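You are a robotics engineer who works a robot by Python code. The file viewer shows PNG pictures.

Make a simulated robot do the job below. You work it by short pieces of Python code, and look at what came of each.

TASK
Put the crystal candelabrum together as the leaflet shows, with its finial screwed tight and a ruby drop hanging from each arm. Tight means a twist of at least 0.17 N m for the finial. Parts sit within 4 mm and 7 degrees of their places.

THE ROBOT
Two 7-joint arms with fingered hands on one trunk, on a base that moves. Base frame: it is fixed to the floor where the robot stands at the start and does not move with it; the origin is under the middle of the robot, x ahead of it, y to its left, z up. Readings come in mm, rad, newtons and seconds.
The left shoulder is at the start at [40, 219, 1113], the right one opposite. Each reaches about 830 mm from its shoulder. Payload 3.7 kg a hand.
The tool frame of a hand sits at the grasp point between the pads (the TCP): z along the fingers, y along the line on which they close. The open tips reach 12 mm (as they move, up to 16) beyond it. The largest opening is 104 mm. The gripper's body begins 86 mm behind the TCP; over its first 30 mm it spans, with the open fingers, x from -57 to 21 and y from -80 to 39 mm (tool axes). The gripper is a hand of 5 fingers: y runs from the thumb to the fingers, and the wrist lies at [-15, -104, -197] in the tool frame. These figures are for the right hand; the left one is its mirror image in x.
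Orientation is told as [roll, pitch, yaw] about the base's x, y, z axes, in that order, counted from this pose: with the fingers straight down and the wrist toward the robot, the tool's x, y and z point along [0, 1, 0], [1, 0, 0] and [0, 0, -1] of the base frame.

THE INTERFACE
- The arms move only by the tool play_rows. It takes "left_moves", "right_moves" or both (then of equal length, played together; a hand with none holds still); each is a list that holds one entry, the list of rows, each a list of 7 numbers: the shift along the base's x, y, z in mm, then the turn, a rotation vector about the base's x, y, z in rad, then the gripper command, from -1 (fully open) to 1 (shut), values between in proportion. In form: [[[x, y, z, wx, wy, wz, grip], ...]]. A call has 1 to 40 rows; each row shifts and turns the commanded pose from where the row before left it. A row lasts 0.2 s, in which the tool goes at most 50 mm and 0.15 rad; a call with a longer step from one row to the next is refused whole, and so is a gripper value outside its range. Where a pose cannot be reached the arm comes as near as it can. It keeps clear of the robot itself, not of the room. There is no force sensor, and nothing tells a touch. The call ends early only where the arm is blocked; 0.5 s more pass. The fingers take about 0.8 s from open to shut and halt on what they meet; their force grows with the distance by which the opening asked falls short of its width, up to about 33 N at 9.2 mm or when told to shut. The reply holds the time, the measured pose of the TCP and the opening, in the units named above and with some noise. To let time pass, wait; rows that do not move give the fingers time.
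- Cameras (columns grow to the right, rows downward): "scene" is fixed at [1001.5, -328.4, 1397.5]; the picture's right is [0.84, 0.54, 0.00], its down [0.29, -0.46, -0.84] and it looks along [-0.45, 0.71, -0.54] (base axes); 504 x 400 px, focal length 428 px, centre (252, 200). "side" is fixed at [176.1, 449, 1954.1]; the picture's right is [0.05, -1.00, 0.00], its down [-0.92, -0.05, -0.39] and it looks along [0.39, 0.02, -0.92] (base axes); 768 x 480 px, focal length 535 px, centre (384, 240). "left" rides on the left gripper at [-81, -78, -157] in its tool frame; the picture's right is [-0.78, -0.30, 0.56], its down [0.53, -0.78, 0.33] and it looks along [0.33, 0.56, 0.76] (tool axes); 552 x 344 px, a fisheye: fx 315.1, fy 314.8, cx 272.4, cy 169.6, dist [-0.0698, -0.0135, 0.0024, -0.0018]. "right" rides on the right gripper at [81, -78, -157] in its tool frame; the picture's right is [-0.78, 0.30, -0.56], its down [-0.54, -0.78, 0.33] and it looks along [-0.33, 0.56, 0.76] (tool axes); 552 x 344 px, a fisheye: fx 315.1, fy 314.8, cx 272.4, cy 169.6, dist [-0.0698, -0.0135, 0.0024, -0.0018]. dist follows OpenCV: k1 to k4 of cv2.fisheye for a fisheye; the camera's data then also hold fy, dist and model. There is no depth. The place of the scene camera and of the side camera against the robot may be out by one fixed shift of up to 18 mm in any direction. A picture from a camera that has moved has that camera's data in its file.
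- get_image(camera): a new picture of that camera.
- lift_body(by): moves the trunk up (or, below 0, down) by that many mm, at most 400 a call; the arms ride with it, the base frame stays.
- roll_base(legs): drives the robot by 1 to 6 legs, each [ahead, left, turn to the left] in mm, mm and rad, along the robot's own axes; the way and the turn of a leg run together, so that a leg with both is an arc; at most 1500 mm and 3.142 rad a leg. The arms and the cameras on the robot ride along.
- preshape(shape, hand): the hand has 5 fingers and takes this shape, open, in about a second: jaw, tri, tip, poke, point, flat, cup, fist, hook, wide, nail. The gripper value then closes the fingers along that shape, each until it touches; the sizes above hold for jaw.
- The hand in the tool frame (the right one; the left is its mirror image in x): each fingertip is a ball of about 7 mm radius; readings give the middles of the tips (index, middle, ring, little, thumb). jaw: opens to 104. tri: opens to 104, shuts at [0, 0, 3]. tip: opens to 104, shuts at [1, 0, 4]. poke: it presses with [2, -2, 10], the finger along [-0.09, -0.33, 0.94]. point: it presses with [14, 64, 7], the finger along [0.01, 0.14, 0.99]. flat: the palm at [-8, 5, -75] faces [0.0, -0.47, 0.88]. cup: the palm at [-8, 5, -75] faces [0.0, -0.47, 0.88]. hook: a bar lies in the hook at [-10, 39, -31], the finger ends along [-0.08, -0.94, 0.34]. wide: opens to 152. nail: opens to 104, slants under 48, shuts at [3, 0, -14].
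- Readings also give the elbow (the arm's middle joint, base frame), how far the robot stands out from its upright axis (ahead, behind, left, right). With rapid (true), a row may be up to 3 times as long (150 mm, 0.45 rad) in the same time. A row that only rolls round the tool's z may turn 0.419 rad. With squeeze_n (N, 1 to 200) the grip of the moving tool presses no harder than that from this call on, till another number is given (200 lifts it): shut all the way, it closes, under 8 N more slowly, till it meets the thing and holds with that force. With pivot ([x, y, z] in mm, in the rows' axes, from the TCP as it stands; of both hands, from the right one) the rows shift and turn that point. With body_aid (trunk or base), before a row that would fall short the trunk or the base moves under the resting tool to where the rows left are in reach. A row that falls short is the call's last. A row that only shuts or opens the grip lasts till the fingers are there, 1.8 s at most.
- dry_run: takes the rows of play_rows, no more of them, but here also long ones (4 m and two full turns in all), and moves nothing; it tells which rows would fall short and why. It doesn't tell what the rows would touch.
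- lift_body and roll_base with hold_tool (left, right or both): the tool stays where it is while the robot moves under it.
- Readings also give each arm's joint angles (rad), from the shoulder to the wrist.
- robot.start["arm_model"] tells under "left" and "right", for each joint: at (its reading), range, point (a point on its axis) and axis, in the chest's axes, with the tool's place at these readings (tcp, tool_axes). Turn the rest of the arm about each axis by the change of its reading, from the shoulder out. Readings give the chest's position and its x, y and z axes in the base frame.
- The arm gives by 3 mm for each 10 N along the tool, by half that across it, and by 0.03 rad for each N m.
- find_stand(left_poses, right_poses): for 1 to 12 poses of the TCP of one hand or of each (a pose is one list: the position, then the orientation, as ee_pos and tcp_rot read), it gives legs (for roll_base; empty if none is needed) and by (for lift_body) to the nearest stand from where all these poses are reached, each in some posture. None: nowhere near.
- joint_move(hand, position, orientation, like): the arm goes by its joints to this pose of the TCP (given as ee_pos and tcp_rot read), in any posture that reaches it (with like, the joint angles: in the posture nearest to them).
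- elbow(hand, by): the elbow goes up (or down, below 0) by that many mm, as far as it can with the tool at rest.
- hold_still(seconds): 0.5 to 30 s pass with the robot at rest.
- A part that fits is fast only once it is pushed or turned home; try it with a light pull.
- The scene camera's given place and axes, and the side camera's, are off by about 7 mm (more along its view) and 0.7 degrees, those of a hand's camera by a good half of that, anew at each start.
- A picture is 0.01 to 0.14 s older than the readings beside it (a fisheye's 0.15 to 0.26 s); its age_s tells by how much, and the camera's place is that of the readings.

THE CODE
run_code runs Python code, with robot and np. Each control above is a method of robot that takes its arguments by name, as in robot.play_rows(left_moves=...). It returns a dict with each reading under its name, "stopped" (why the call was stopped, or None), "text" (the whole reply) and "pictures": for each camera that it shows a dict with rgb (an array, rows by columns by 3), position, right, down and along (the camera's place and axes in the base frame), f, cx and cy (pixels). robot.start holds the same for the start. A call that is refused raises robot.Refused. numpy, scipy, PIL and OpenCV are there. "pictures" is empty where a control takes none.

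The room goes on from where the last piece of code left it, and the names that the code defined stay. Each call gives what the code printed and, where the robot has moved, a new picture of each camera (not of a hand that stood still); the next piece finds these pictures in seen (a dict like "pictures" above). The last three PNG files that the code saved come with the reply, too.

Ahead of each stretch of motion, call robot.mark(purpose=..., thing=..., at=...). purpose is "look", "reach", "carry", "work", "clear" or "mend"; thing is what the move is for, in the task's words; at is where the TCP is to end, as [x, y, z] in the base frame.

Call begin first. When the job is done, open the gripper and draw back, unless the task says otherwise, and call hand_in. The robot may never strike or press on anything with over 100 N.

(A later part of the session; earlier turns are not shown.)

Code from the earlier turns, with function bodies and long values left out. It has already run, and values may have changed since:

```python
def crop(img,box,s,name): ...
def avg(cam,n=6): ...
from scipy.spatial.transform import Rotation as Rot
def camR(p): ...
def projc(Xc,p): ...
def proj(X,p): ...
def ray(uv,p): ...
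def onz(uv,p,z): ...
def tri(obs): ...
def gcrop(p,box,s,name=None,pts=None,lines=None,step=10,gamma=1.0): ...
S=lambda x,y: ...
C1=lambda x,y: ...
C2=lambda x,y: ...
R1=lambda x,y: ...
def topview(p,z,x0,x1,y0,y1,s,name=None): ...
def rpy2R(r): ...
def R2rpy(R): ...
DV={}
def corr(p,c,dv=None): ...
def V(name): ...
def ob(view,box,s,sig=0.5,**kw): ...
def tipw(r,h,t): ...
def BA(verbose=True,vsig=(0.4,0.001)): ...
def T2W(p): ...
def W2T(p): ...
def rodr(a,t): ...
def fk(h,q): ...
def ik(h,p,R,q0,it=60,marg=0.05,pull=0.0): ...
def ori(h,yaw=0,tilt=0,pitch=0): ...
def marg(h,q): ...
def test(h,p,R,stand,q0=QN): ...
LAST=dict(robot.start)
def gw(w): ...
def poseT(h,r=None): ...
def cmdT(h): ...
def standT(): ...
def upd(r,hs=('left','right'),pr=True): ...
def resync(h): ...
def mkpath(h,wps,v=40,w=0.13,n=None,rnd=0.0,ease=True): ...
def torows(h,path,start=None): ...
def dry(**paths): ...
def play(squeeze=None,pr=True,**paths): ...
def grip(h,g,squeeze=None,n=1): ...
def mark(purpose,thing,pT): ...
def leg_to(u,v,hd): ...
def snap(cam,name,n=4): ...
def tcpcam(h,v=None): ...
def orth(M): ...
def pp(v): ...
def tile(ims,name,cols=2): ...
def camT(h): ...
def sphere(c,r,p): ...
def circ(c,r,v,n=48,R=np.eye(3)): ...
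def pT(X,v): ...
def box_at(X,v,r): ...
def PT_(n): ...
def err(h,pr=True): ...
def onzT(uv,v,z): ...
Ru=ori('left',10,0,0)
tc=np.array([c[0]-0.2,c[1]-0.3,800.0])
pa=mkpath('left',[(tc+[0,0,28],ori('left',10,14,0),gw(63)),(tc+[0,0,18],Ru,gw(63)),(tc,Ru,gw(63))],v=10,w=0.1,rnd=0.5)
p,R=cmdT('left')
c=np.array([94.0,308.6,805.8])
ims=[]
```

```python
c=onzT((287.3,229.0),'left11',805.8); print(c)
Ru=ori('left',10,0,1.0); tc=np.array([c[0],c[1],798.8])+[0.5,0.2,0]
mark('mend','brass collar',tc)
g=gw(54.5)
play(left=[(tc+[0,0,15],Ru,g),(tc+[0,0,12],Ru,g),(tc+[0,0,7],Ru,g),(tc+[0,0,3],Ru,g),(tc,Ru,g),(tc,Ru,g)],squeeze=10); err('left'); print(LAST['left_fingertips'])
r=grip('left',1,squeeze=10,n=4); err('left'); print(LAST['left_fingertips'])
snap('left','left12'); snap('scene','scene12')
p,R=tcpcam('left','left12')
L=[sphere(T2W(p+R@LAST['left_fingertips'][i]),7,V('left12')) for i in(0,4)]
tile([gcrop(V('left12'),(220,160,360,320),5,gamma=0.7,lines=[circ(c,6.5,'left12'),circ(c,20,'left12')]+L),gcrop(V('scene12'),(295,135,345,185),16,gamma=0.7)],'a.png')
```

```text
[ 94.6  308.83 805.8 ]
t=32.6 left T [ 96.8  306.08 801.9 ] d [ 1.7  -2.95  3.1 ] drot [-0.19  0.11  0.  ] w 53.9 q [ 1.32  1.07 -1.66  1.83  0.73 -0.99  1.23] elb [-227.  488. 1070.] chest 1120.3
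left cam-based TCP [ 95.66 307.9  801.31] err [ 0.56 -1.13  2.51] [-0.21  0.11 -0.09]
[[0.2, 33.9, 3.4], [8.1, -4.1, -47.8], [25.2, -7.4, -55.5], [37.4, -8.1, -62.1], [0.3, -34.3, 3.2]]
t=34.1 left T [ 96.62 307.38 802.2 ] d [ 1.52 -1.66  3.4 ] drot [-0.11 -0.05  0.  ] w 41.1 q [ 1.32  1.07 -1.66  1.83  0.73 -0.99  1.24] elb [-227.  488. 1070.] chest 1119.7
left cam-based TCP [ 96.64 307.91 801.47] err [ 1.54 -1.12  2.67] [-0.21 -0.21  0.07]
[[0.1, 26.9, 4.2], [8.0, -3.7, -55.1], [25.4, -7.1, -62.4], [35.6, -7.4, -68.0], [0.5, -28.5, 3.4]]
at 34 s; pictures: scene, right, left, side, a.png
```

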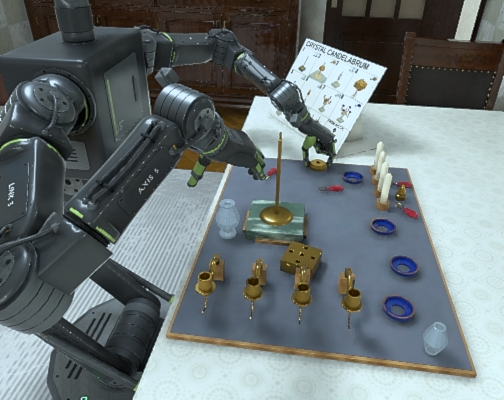

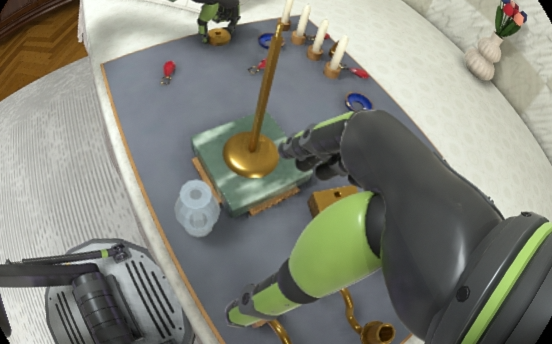

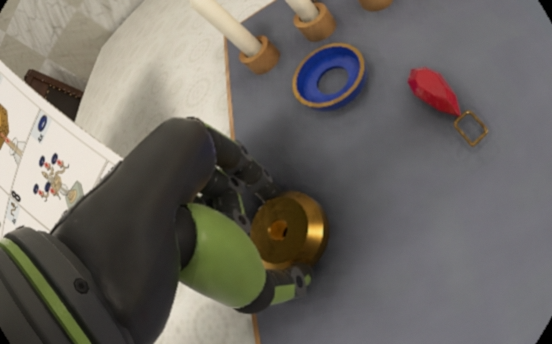

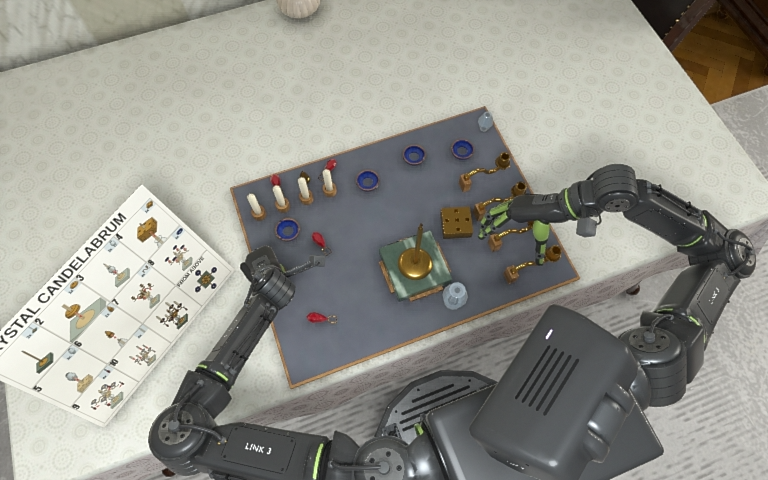

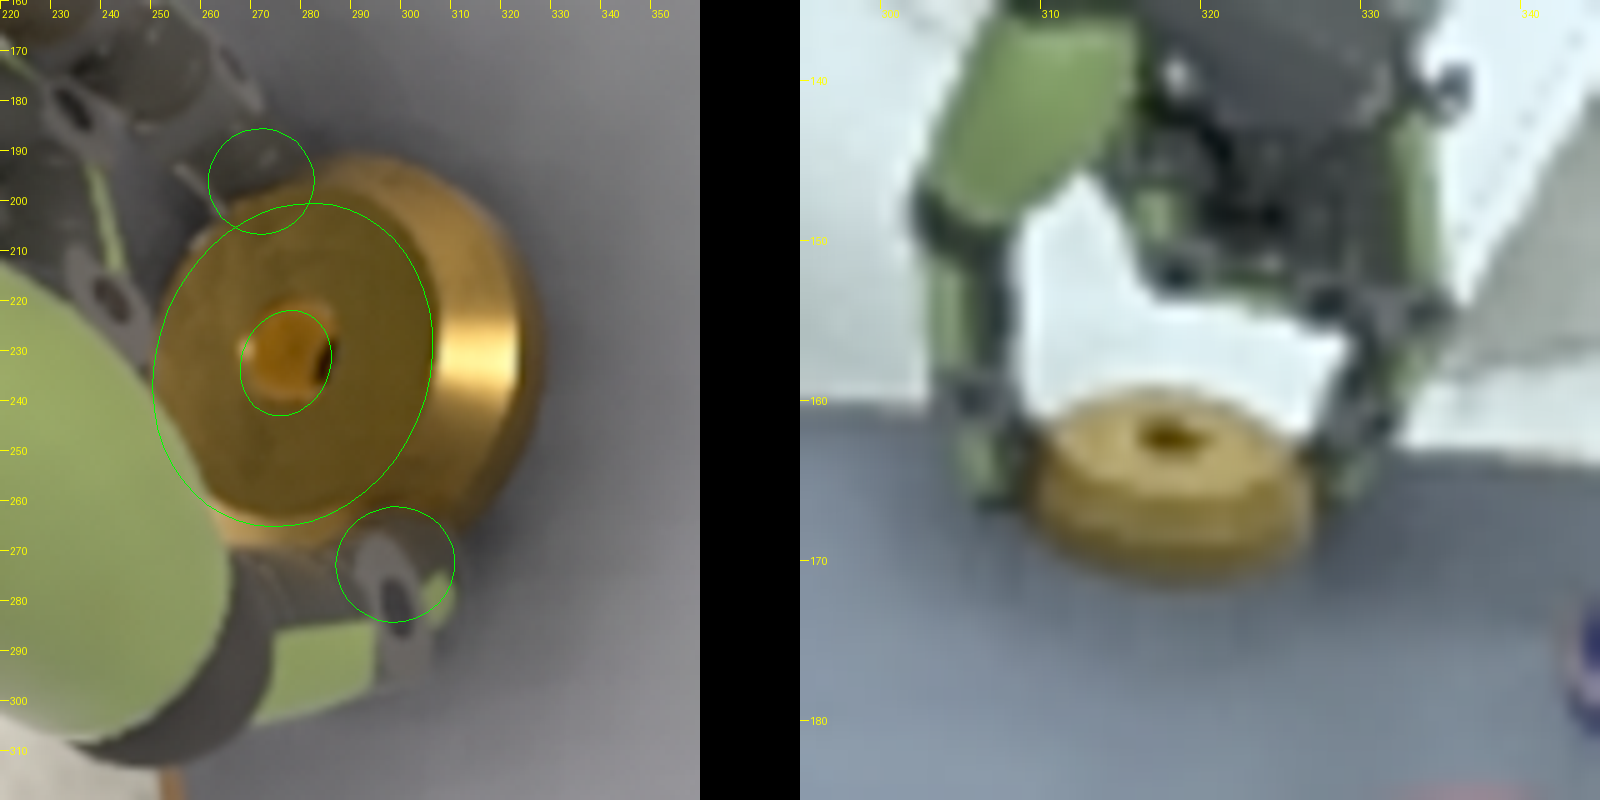

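```python
mark('carry','brass collar',(0,0,1048))
p,R=cmdT('left')
r=play(left=[(p+[0,0,z],R,1) for z in(2,5,10,18,26,30)],squeeze=12); err('left'); print(LAST['left_fingertips'])
snap('left','left13'); snap('scene','scene13'); snap('right','right13')
tile([gcrop(V('left13'),(220,160,360,320),5,gamma=0.7,lines=[circ(c,6.5,'left12'),circ(c,20,'left12')]+L),gcrop(V('scene13'),(295,130,345,180),16,gamma=0.7)],'a.png')
```

```text
t=35.7 left T [ 95.23 307.46 828.  ] d [ 0.13 -1.57 -0.8 ] drot [-0.07  0.07  0.06] w 38.2 q [ 1.37  1.09 -1.63  1.87  0.79 -1.05  1.19] elb [-230.  495. 1079.] chest 1119.6
left cam-based TCP [ 93.24 309.01 827.95] err [-1.86 -0.03 -0.85] [ 0.07  0.03 -0.01]
[[0.3, 25.1, 3.8], [7.9, -2.1, -58.4], [24.7, -5.0, -65.3], [37.5, -6.0, -71.3], [-0.6, -27.6, 2.8]]
at 36 s; pictures: scene, right, left, side, a.png
```

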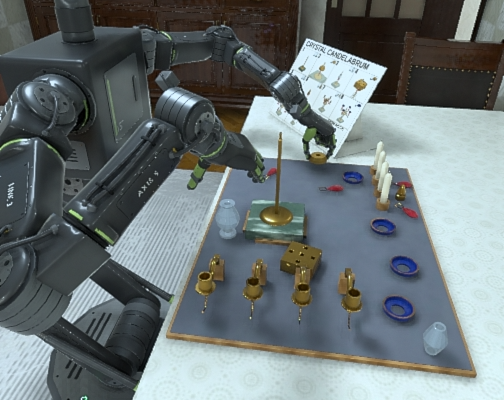

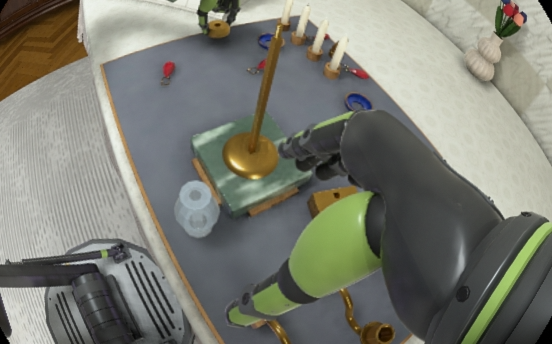

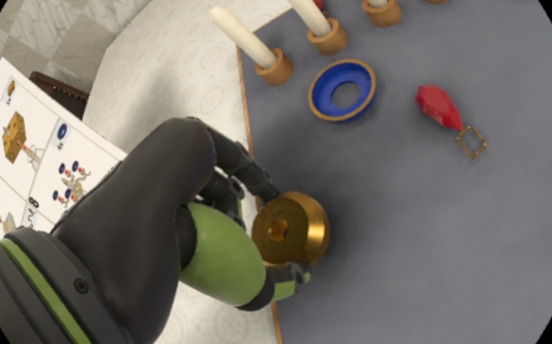

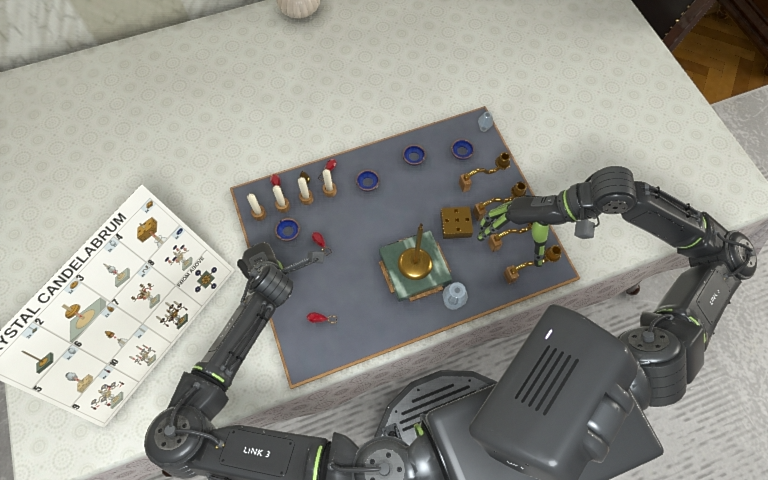

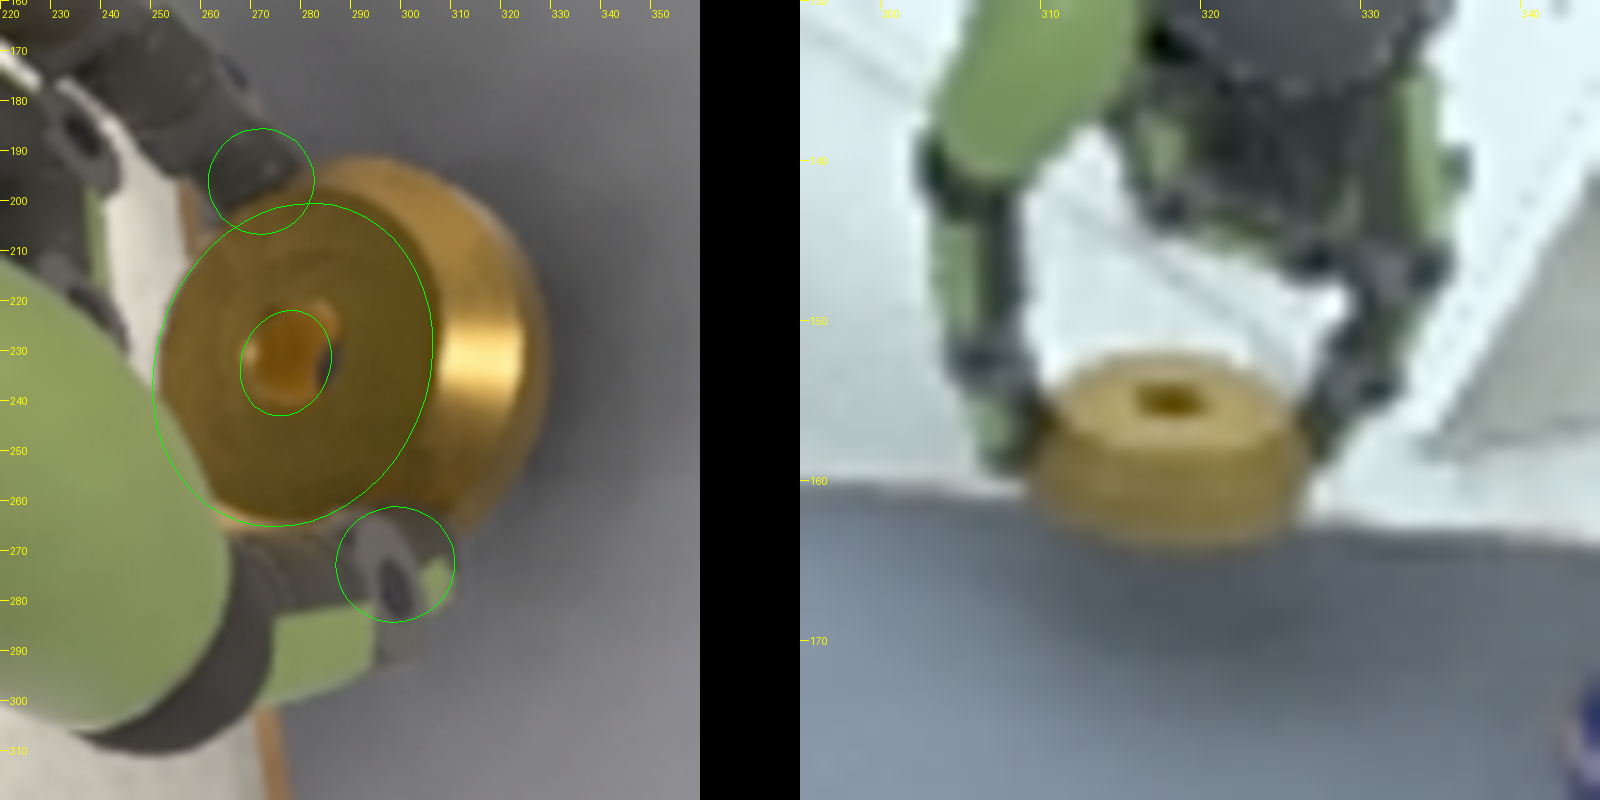

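```python
def toolpt(h,uv,z):
    ct=camT(h); d=ray(uv,ct); return ct['position']+d*(z-ct['position'][2])/d[2]
cl=toolpt('left',(278.2,230.3),-5.3); print(cl)
rod=PT_('rodtop').copy()
Rp=ori('left',-25,0,1); tp=np.array([rod[0],rod[1],1028.5+5+16])-Rp@cl
mark('carry','brass collar',tp)
p,R=cmdT('left')
pa=mkpath('left',[(p+[-8,-20,90],R),(tp+[25,75,12],Rp),(tp+[0,0,10],Rp),(tp,Rp)],v=32,rnd=1.0)
print(len(pa),dry(left=pa))
r=play(left=pa); err('left')
snap('left','left14'); snap('right','right14'); snap('scene','scene14')
pc,Rc=tcpcam('left','left14'); cc=pc+Rc@cl; print(cc)
ims=[]
for v,rr in(('left14',50),('right14',45),('scene14',20)):
    L=[circ(cc,6.5,v),circ(cc,20.3,v),circ(cc-[0,0,8],27,v),circ(rod,3,v)]
    ims.append(gcrop(V(v),box_at(cc-[0,0,12],v,rr),360/rr,lines=L,gamma=0.8))
tile(ims,'a.png')
```

```text
[-0.51 -1.28 -5.3 ]
16 every row is in reach
left fingertips at the last pose, as now bent (base frame): [[648.0, 410.0, 1041.0], [620.0, 418.0, 1103.0], [617.0, 435.0, 1110.0], [616.0, 447.0, 1115.0], [595.0, 410.0, 1041.0]]
t=40.0 left T [   4.3    -0.21 1044.1 ] d [ 1.08 -1.53 -0.12] drot [0.11 0.23 0.17] w 38.6 q [ 1.83  0.47 -1.43  2.01  1.3  -1.42  1.14] elb [-108.  351. 1188.] chest 1115.8
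left cam-based TCP [   5.33    1.85 1042.14] err [ 2.11  0.53 -2.08] [0.16 0.24 0.18]
[   3.9     1.95 1047.42]
at 40 s; pictures: scene, left, side, a.png
```

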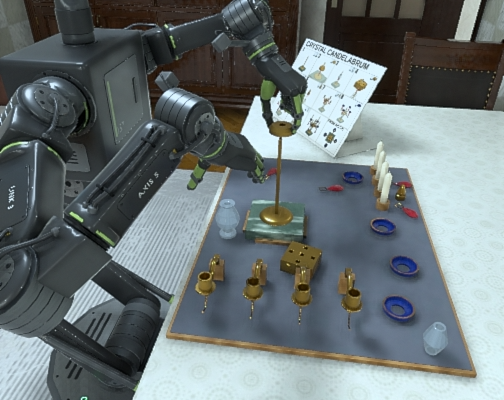

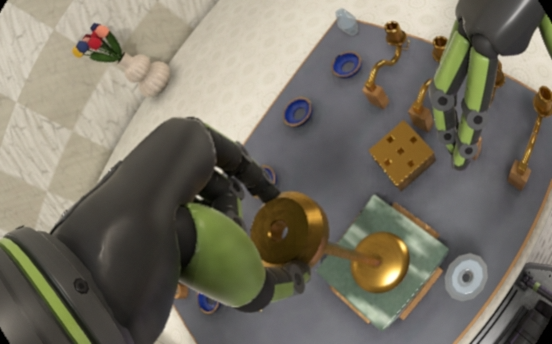

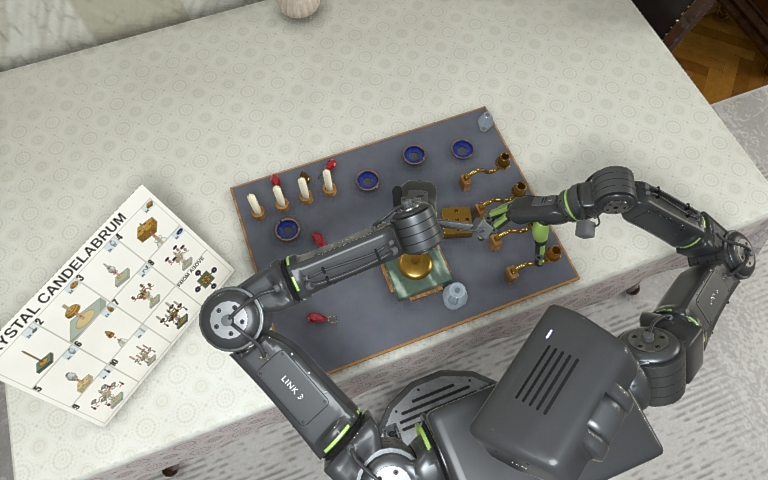

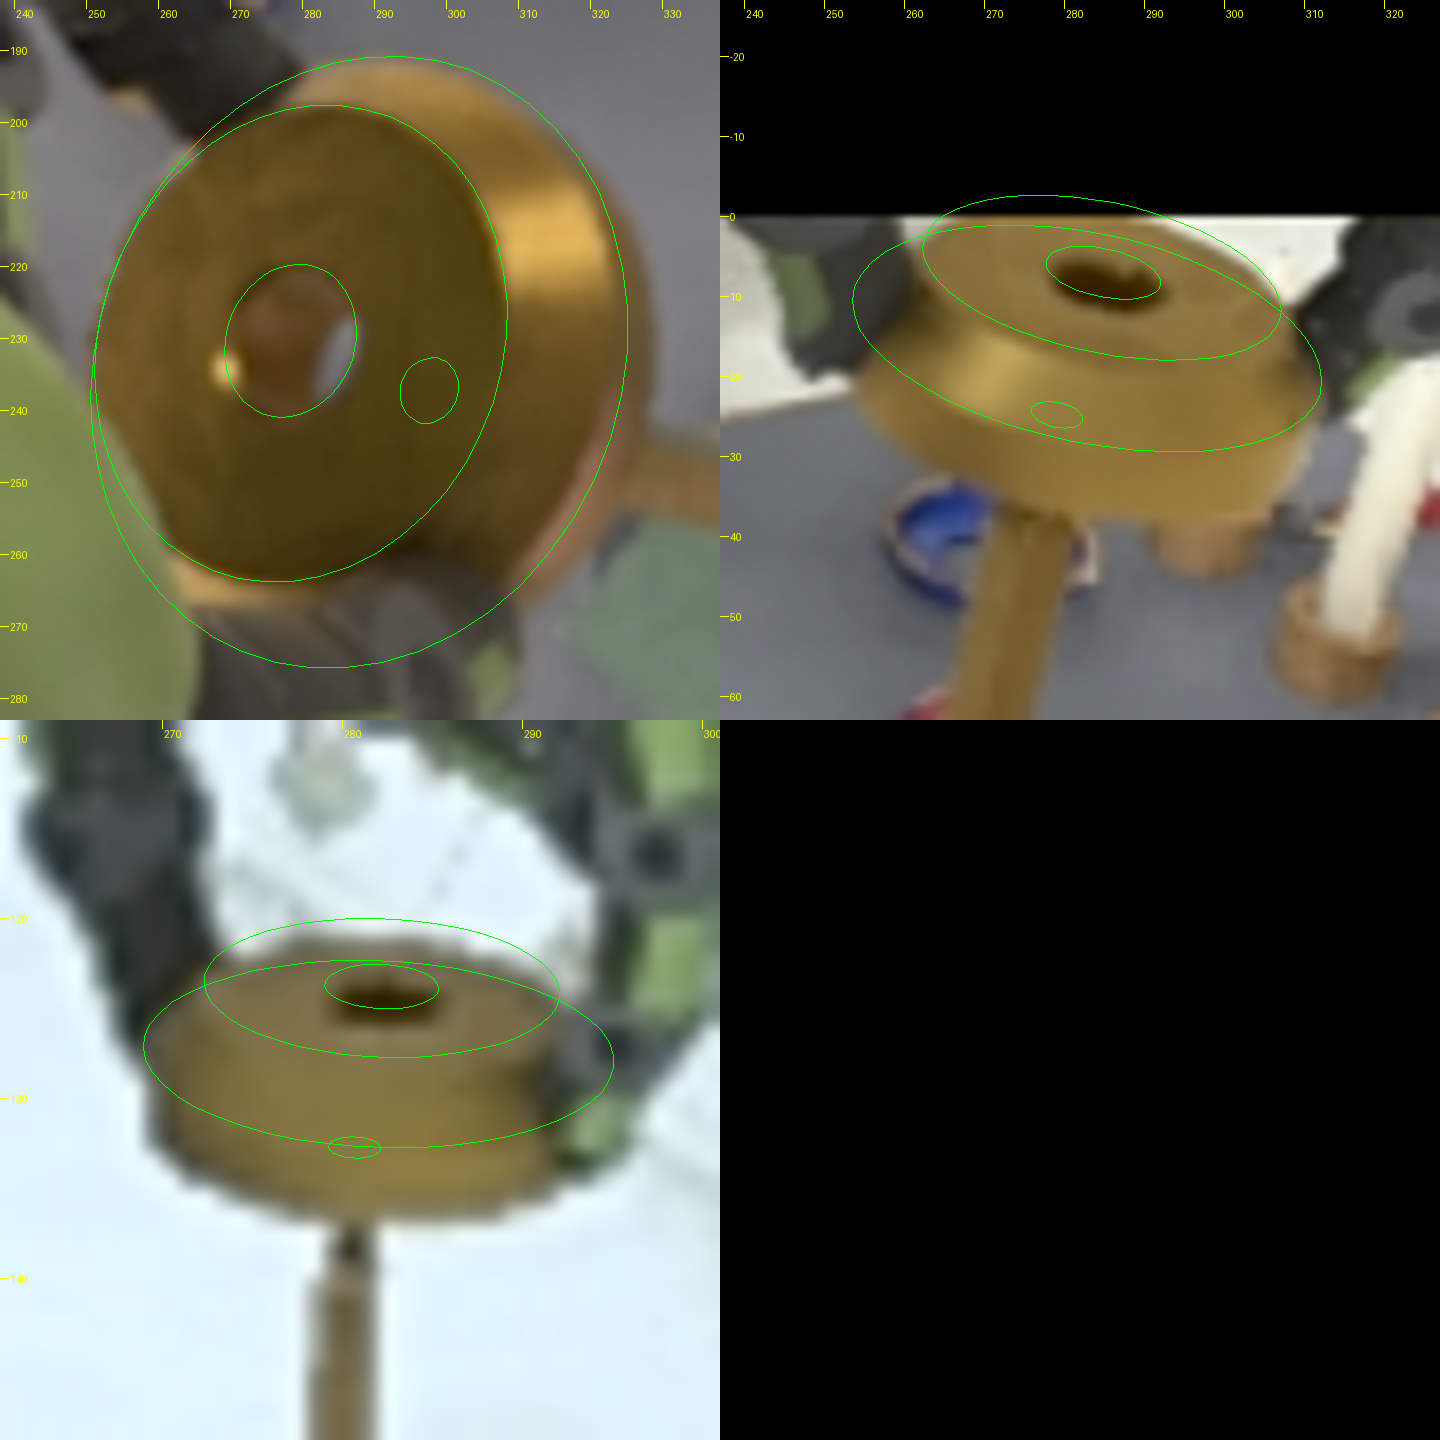

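```python
gcrop(V('left14'),(270,0,552,340),4.5,'a.png',pts=pp('left14'),gamma=0.85,step=20)
gcrop(V('right14'),(90,0,400,250),5,'b.png',pts=pp('right14'),gamma=0.85,step=20)
```

```text
at 40 s; pictures: a.png, b.png
```

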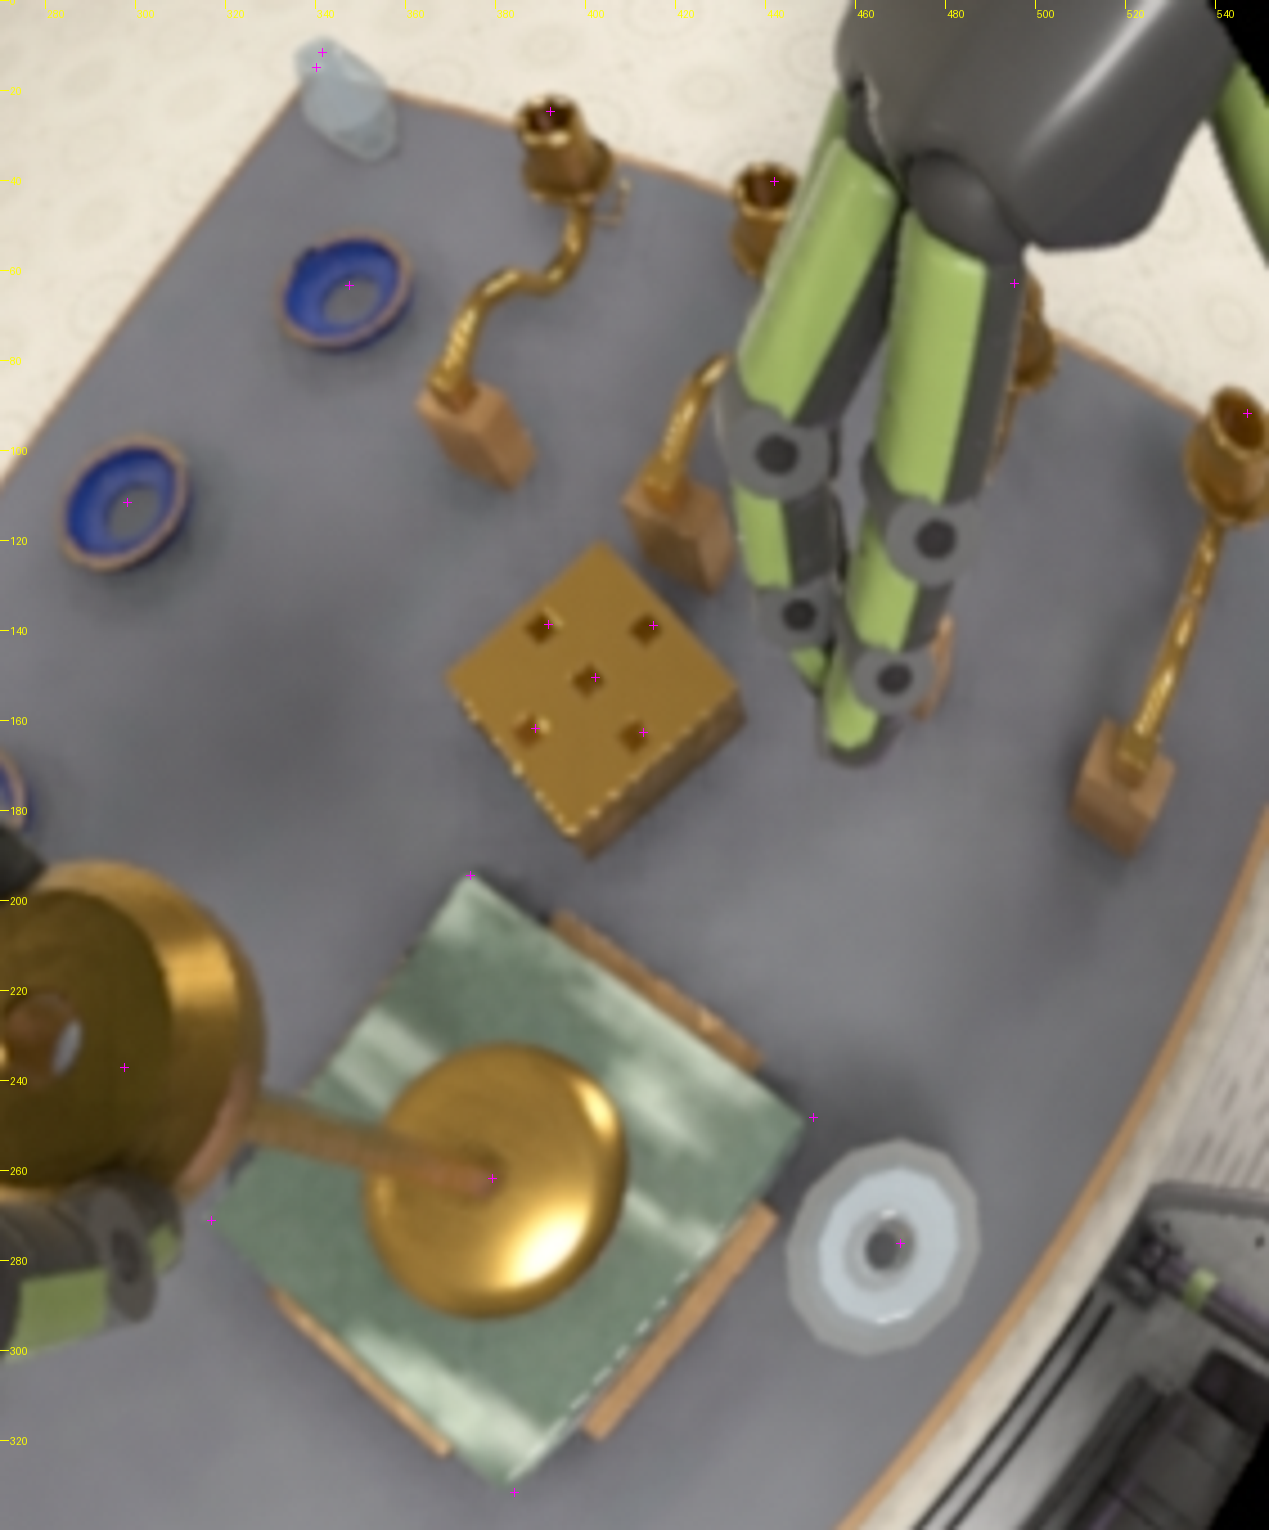

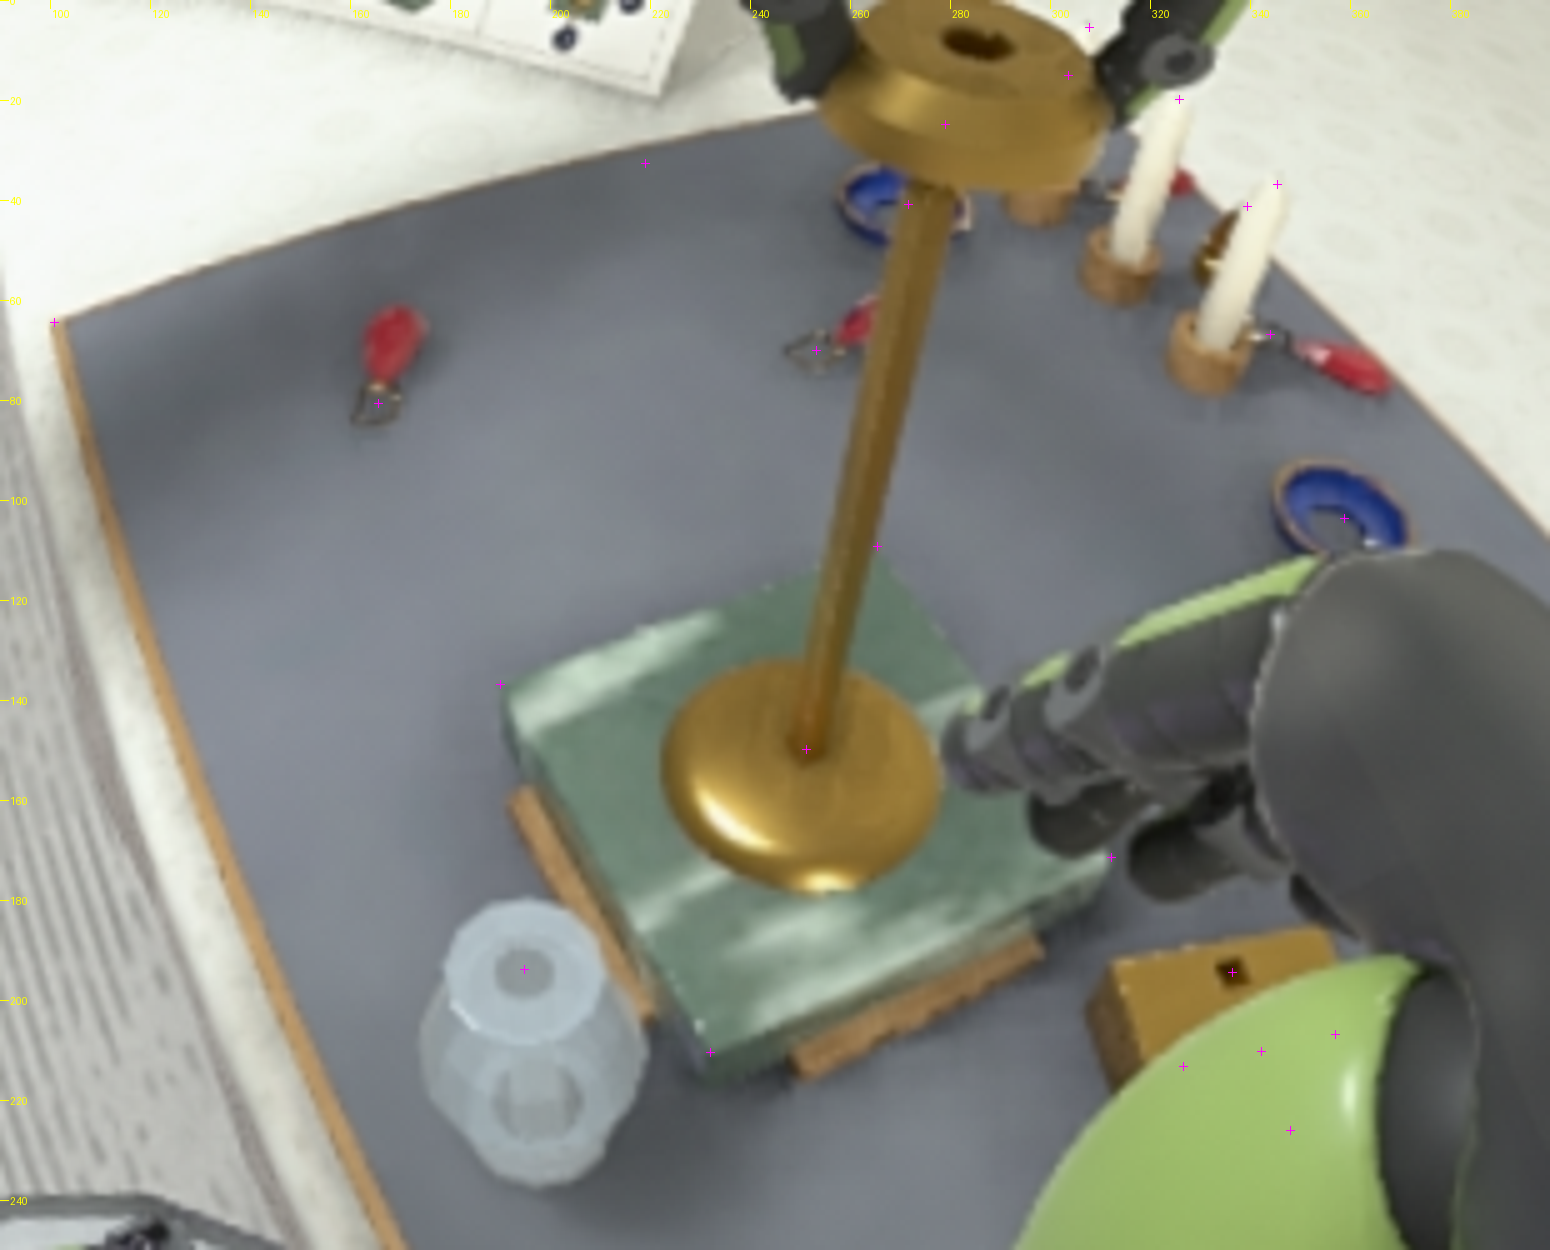

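```python
ob('left14',(270,0),4.5,hubc=(588,681),hubF=(541,628),hubR=(646,630),hubL=(529,732),hubN=(635,737),dish1=(345,291),dish2=(125,503),cup4=(549,117),cup3=(766,185),cup1=(1241,418),vasetop=(889,1245),mBR=(468,870),mFR=(806,1125),mFL=(506,1487),mBL=(205,1220),rodfoot=(484,1178))
ob('right14',(90,0),5,ring1=(377,404),ring2=(813,351),matFL=(53,320),rodfoot=(808,751),vasetop=(525,972),hubL=(1232,972),mFL=(499,686),mBR=(1109,857),mFR=(709,1052),ring3=(1268,335),mBL=(877,549))
ob('right14',(0,0),1,col14=(285.6,8.6)); ob('left14',(0,0),1,sig=0.3,col14=(277.9,230.3)); ob('scene14',(0,0),1,sig=0.3,col14=(282.4,124.7))
sg=BA(vsig=(0.7,0.002))
for n in ['col14','rodtop','rodfoot','vasetop','hubc','matFL','mFL']: print(n,PT_(n),sg[n])
for v in DV: print(v,DV[v][:3],np.degrees(DV[v][3:]))
```

```text
rms 0.522046580566653
scene [16.05  4.7   6.5 ] [ 0.12  0.17 -0.58] +- [2.23 2.   2.37] [0.11 0.13 0.1 ]
side [ -5.77 -12.85   0.57] [ 0.1  -0.14 -0.74] +- [3.69 3.54 2.24] [0.17 0.17 0.1 ]
left [-3.72 -1.74  0.67] [-0.   -0.01  0.16] +- [0.75 0.76 1.09] [0.12 0.13 0.12]
right [ 0.03  1.57 -0.41] [-0.2  -0.07 -0.01] +- [0.72 0.79 0.99] [0.12 0.11 0.09]
  big scene0 mBR [-0.69  1.54]
  big left14 mBR [-0.58  1.49]
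  known left0 [ 0.53 -0.  ]
  known left0 [0.39 0.3 ]
  known left0 [-1.02 -0.38]
  known right0 [-0.22  0.01]
  known right0 [-0.24  0.2 ]
  known right0 [ 0.57 -0.23]
col14 [   4.84    1.63 1045.26] [0.87 0.86 1.09]
rodtop [   2.28    1.33 1027.13] [0.91 0.88 1.13]
rodfoot [  2.4    1.24 825.35] [0.91 0.86 1.47]
vasetop [-104.35  -49.1   872.65] [0.77 0.69 1.36]
hubc [  67.43 -132.15  818.93] [1.19 0.88 1.34]
matFL [-156.63  349.15  787.35] [1.06 1.3  1.38]
mFL [-62.62  64.38 816.68] [0.87 0.91 1.32]
left0 [-0.29 -0.03  0.35] [-0.01 -0.05  0.03]
right0 [-0.25  0.01 -0.  ] [ 0.01 -0.15  0.03]
left4 [-0.2   0.26  0.28] [ 0.01 -0.03  0.06]
right1 [ 0.16 -0.45 -0.21] [ 0.13  0.05 -0.  ]
right4 [0.32 0.59 0.15] [-0.16 -0.01 -0.03]
left14 [ 0.28 -0.37 -0.67] [ 0.    0.08 -0.06]
right14 [-0.23  0.01  0.03] [-0.02  0.07  0.  ]
at 40 s; pictures: none, as the robot has not moved
```

```python
rod=(PT_('rodtop')+PT_('rodfoot'))/2
pc,Rc=tcpcam('left','left14'); cl=Rc.T@(PT_('col14')-pc); print(cl)
p,R=cmdT('left'); d=np.array([-2.4,0,0])
r=play(left=[(p+d+[0,0,-1],R,1),(p+d+[0,0,-5],R,1),(p+d+[0,0,-10],R,1)]); err('left')
snap('left','left15'); snap('right','right15'); snap('scene','scene15')
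pc,Rc=tcpcam('left','left15'); cc=pc+Rc@cl; print(cc,rod)
ims=[]
for v,rr in(('left15',25),('right15',35),('scene15',16)):
    L=[circ(cc,6.5,v),circ(cc,20.3,v),circ(cc-[0,0,8],27,v),circ([rod[0],rod[1],1028],3,v),pT([[rod[0],rod[1],z] for z in(1028,1010,990)],v)]
    ims.append(gcrop(V(v),box_at(cc-[0,0,8],v,rr),360/rr,lines=L,gamma=0.8))
tile(ims,'a.png')
```

```text
[-0.41 -0.32 -3.12]
t=40.9 left T [   0.17    0.14 1033.6 ] d [-0.65 -1.18 -0.62] drot [0.16 0.34 0.17] w 38.7 q [ 1.81  0.48 -1.44  2.03  1.28 -1.42  1.16] elb [-109.  351. 1186.] chest 1115.8
left cam-based TCP [   0.42    0.43 1032.43] err [-0.41 -0.89 -1.8 ] [0.25 0.39 0.1 ]
[  -0.07    0.21 1035.54] [  2.34   1.28 926.24]
at 41 s; pictures: scene, left, side, a.png
```

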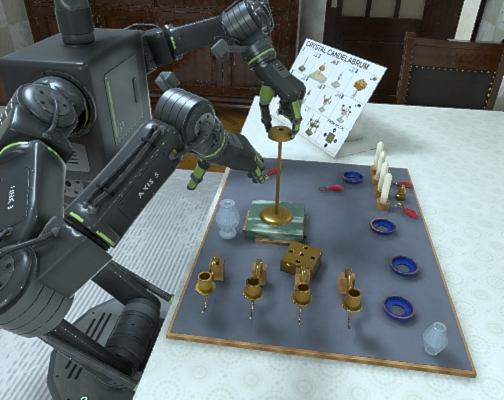

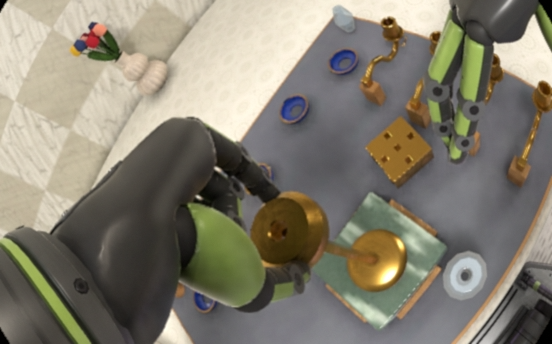

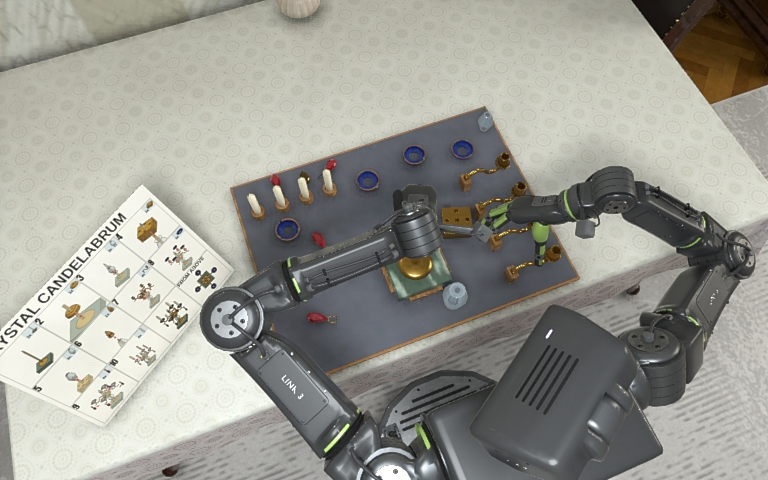

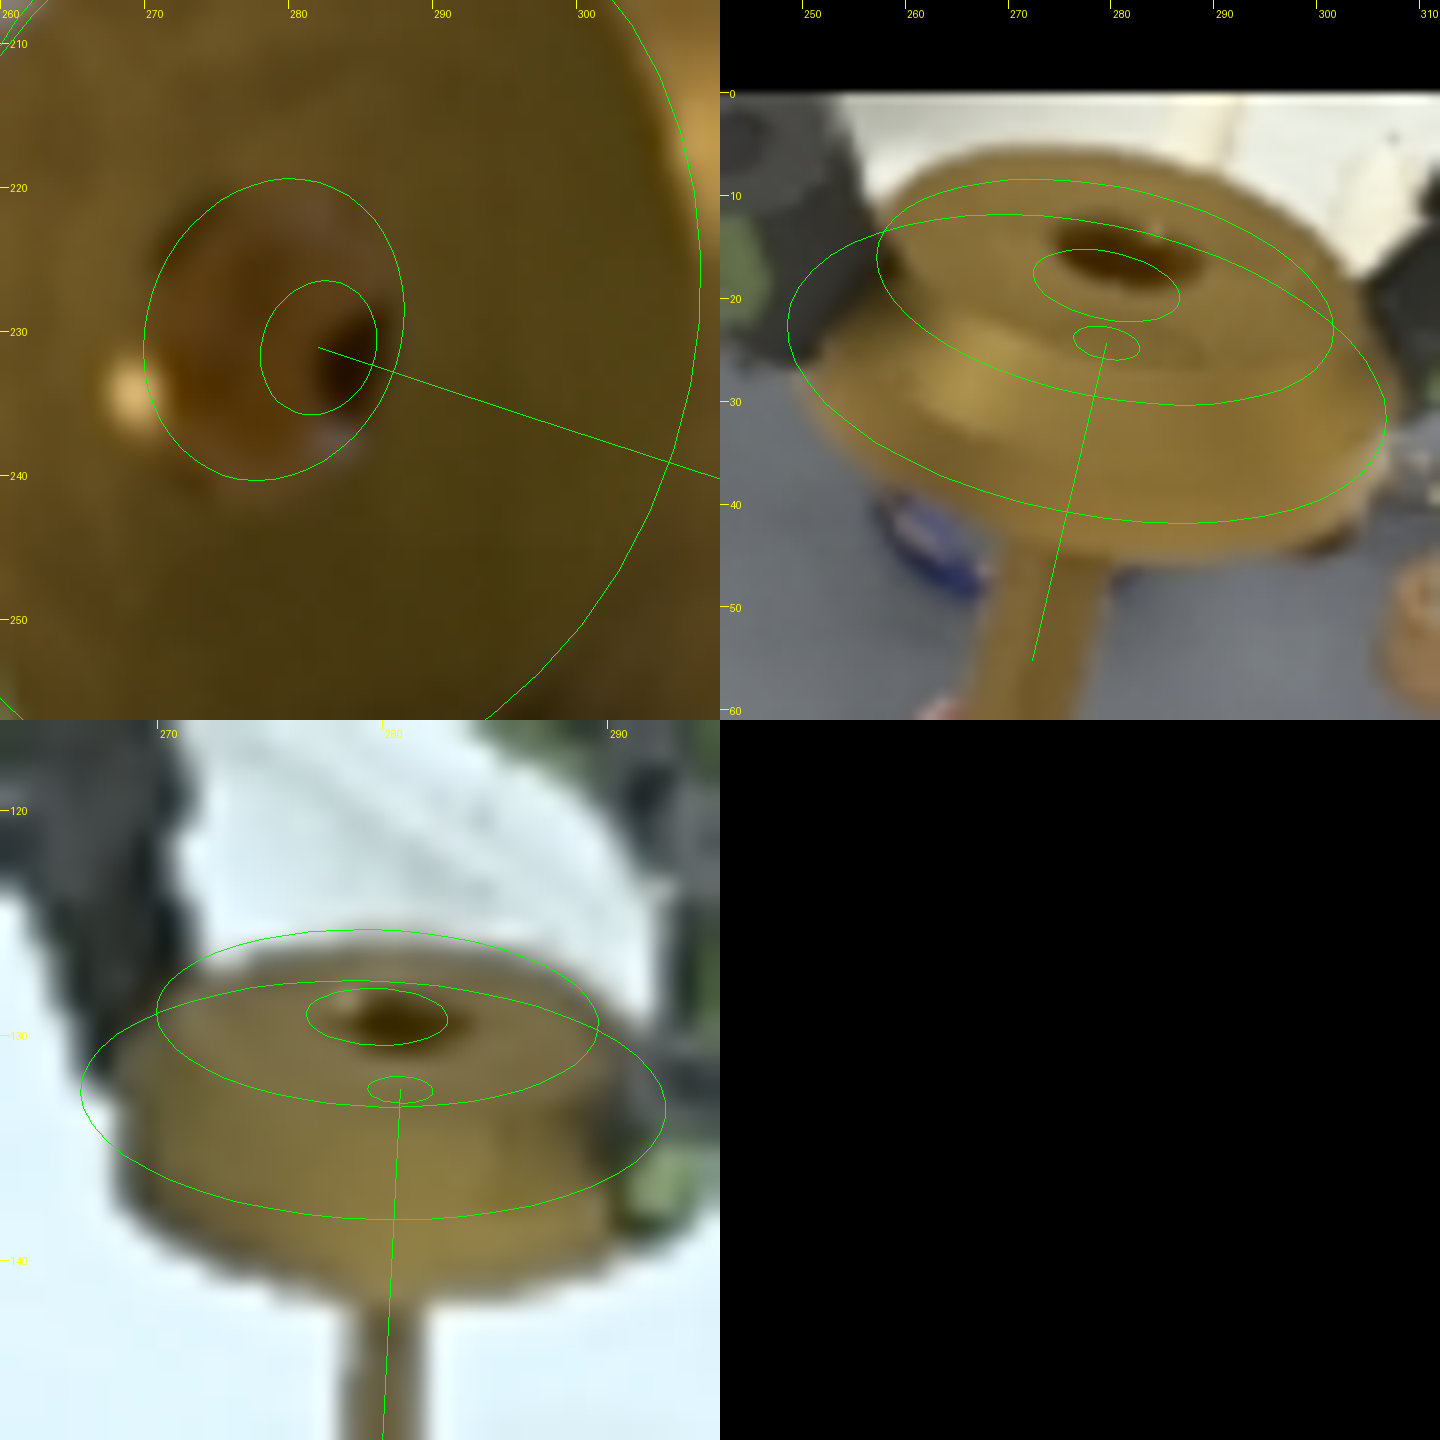

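```python
p,R=cmdT('left')
r=play(left=[(p+[0,0,-z],R,1) for z in(3,6,9,13,18,24)]); err('left')
snap('left','left16'); snap('right','right16'); snap('scene','scene16')
pc,Rc=cmdT('left'); cc=np.array([rod[0],rod[1],pc[2]+1.3]); 
ims=[]
for v,rr in(('left16',50),('right16',45),('scene16',22)):
    L=[circ(cc,6.5,v),circ(cc,20.3,v),circ(cc-[0,0,8],27,v)]
    ims.append(gcrop(V(v),box_at(cc-[0,0,0],v,rr),260/rr,lines=L,gamma=0.8))
tile(ims,'a.png',3)
```

```text
t=42.5 left T [  -0.66    0.96 1010.9 ] d [-1.48 -0.36  0.68] drot [0.16 0.34 0.17] w 38.6 q [ 1.77  0.48 -1.47  2.06  1.22 -1.4   1.18] elb [-105.  351. 1170.] chest 1115.8
left cam-based TCP [  -0.11    2.4  1009.06] err [-0.93  1.08 -1.16] [0.16 0.34 0.13]
at 42 s; pictures: scene, left, side, a.png
```

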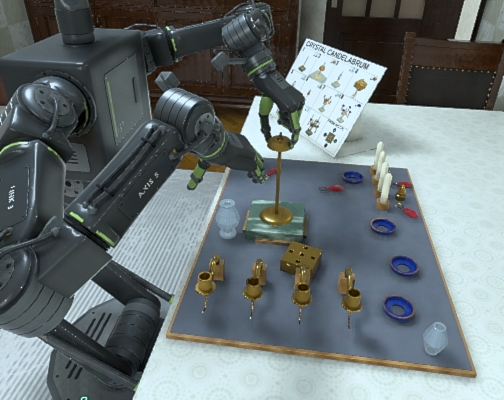

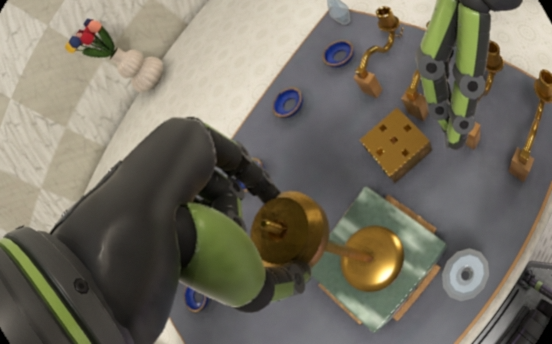

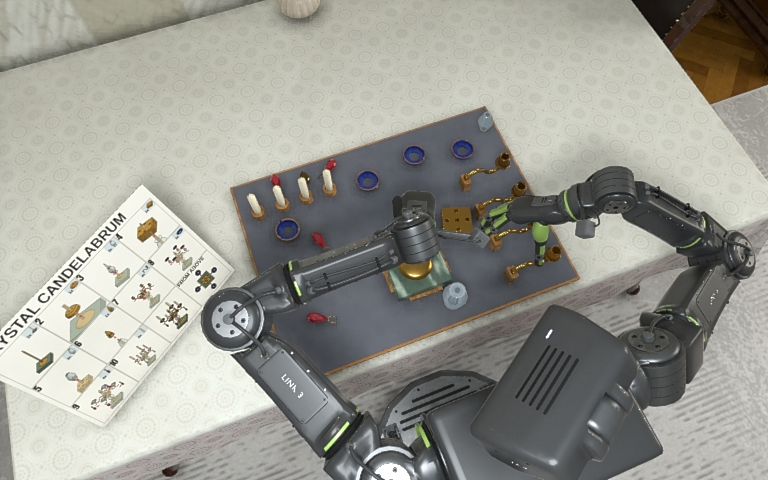

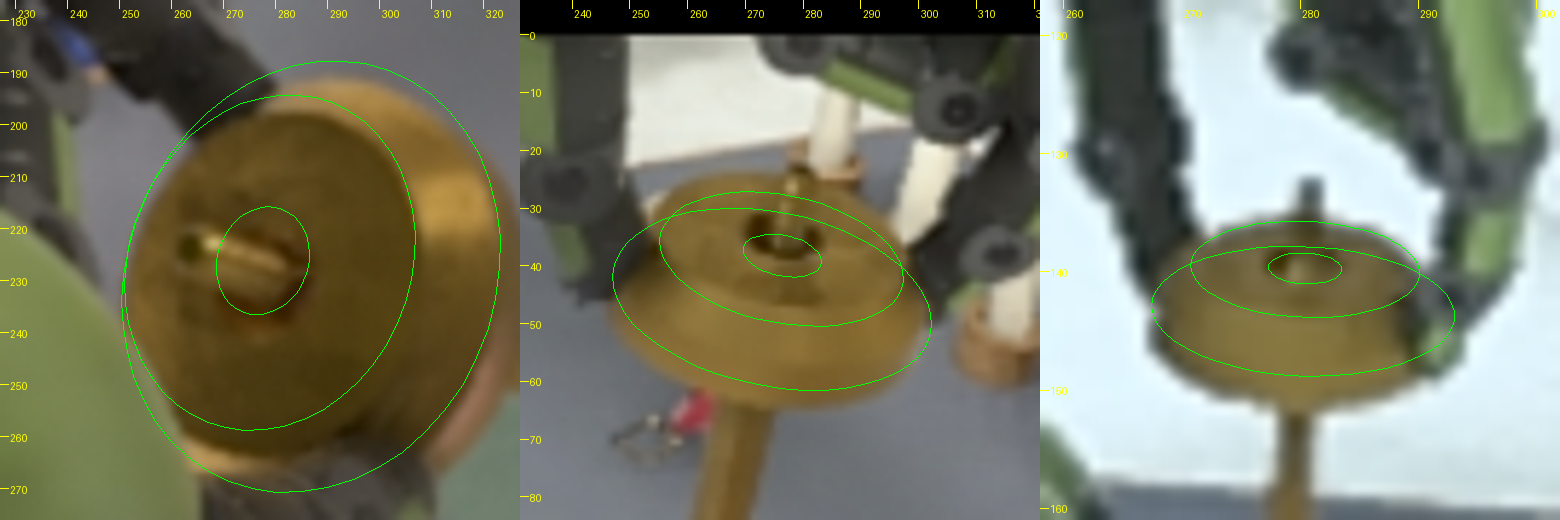

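```python
p,R=cmdT('left'); piv=p+R@[0,0,3.3]; print(piv)
mark('carry','brass collar',(2,1,836))
wps=[]
for t,dz in((0,-6),(10,-12),(20,-18),(29,-24)):
    Rt=ori('left',-25,t,0)@Rot.from_euler('x',0).as_matrix()
    Rt=Rot.from_rotvec(R[:,1]*np.radians(-t)).as_matrix()@R
    wps.append((piv+[0,0,dz]-Rt@[0,0,3.3],Rt))
print(wps[-1][1],ori('left',-25,29,1))
r=play(left=mkpath('left',wps,v=10,w=0.09),squeeze=8); err('left'); print(LAST['left_fingertips'])
snap('left','left17'); snap('right','right17'); snap('scene','scene17')
cc=np.array([rod[0],rod[1],piv[2]-24+6.5]); ims=[]
for v,rr in(('left17',60),('right17',55),('scene17',30)):
    ims.append(gcrop(V(v),box_at(cc+[0,0,10],v,rr),260/rr,gamma=0.8))
tile(ims,'a.png',3)
```

```text
[   0.87    1.3  1006.92]
[[ 0.38  0.91 -0.19]
 [ 0.79 -0.42 -0.45]
 [-0.48  0.02 -0.87]] [[ 0.38  0.91 -0.19]
 [ 0.79 -0.42 -0.45]
 [-0.48  0.02 -0.87]]
t=44.6 left T [  1.35   2.46 986.7 ] d [-0.16 -0.31  0.89] drot [0.3  0.08 0.12] w 36.6 q [ 1.49  0.74 -1.36  2.07  1.31 -0.97  1.11] elb [-141.  419. 1095.] chest 1117.5
left cam-based TCP [  1.77   3.29 984.75] err [ 0.27  0.53 -1.06] [0.41 0.07 0.05]
[[0.1, 26.3, 3.4], [7.9, -2.1, -58.4], [24.7, -5.0, -65.3], [37.5, -6.0, -71.3], [0.3, -28.1, 2.4]]
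at 45 s; pictures: scene, left, side, a.png
```

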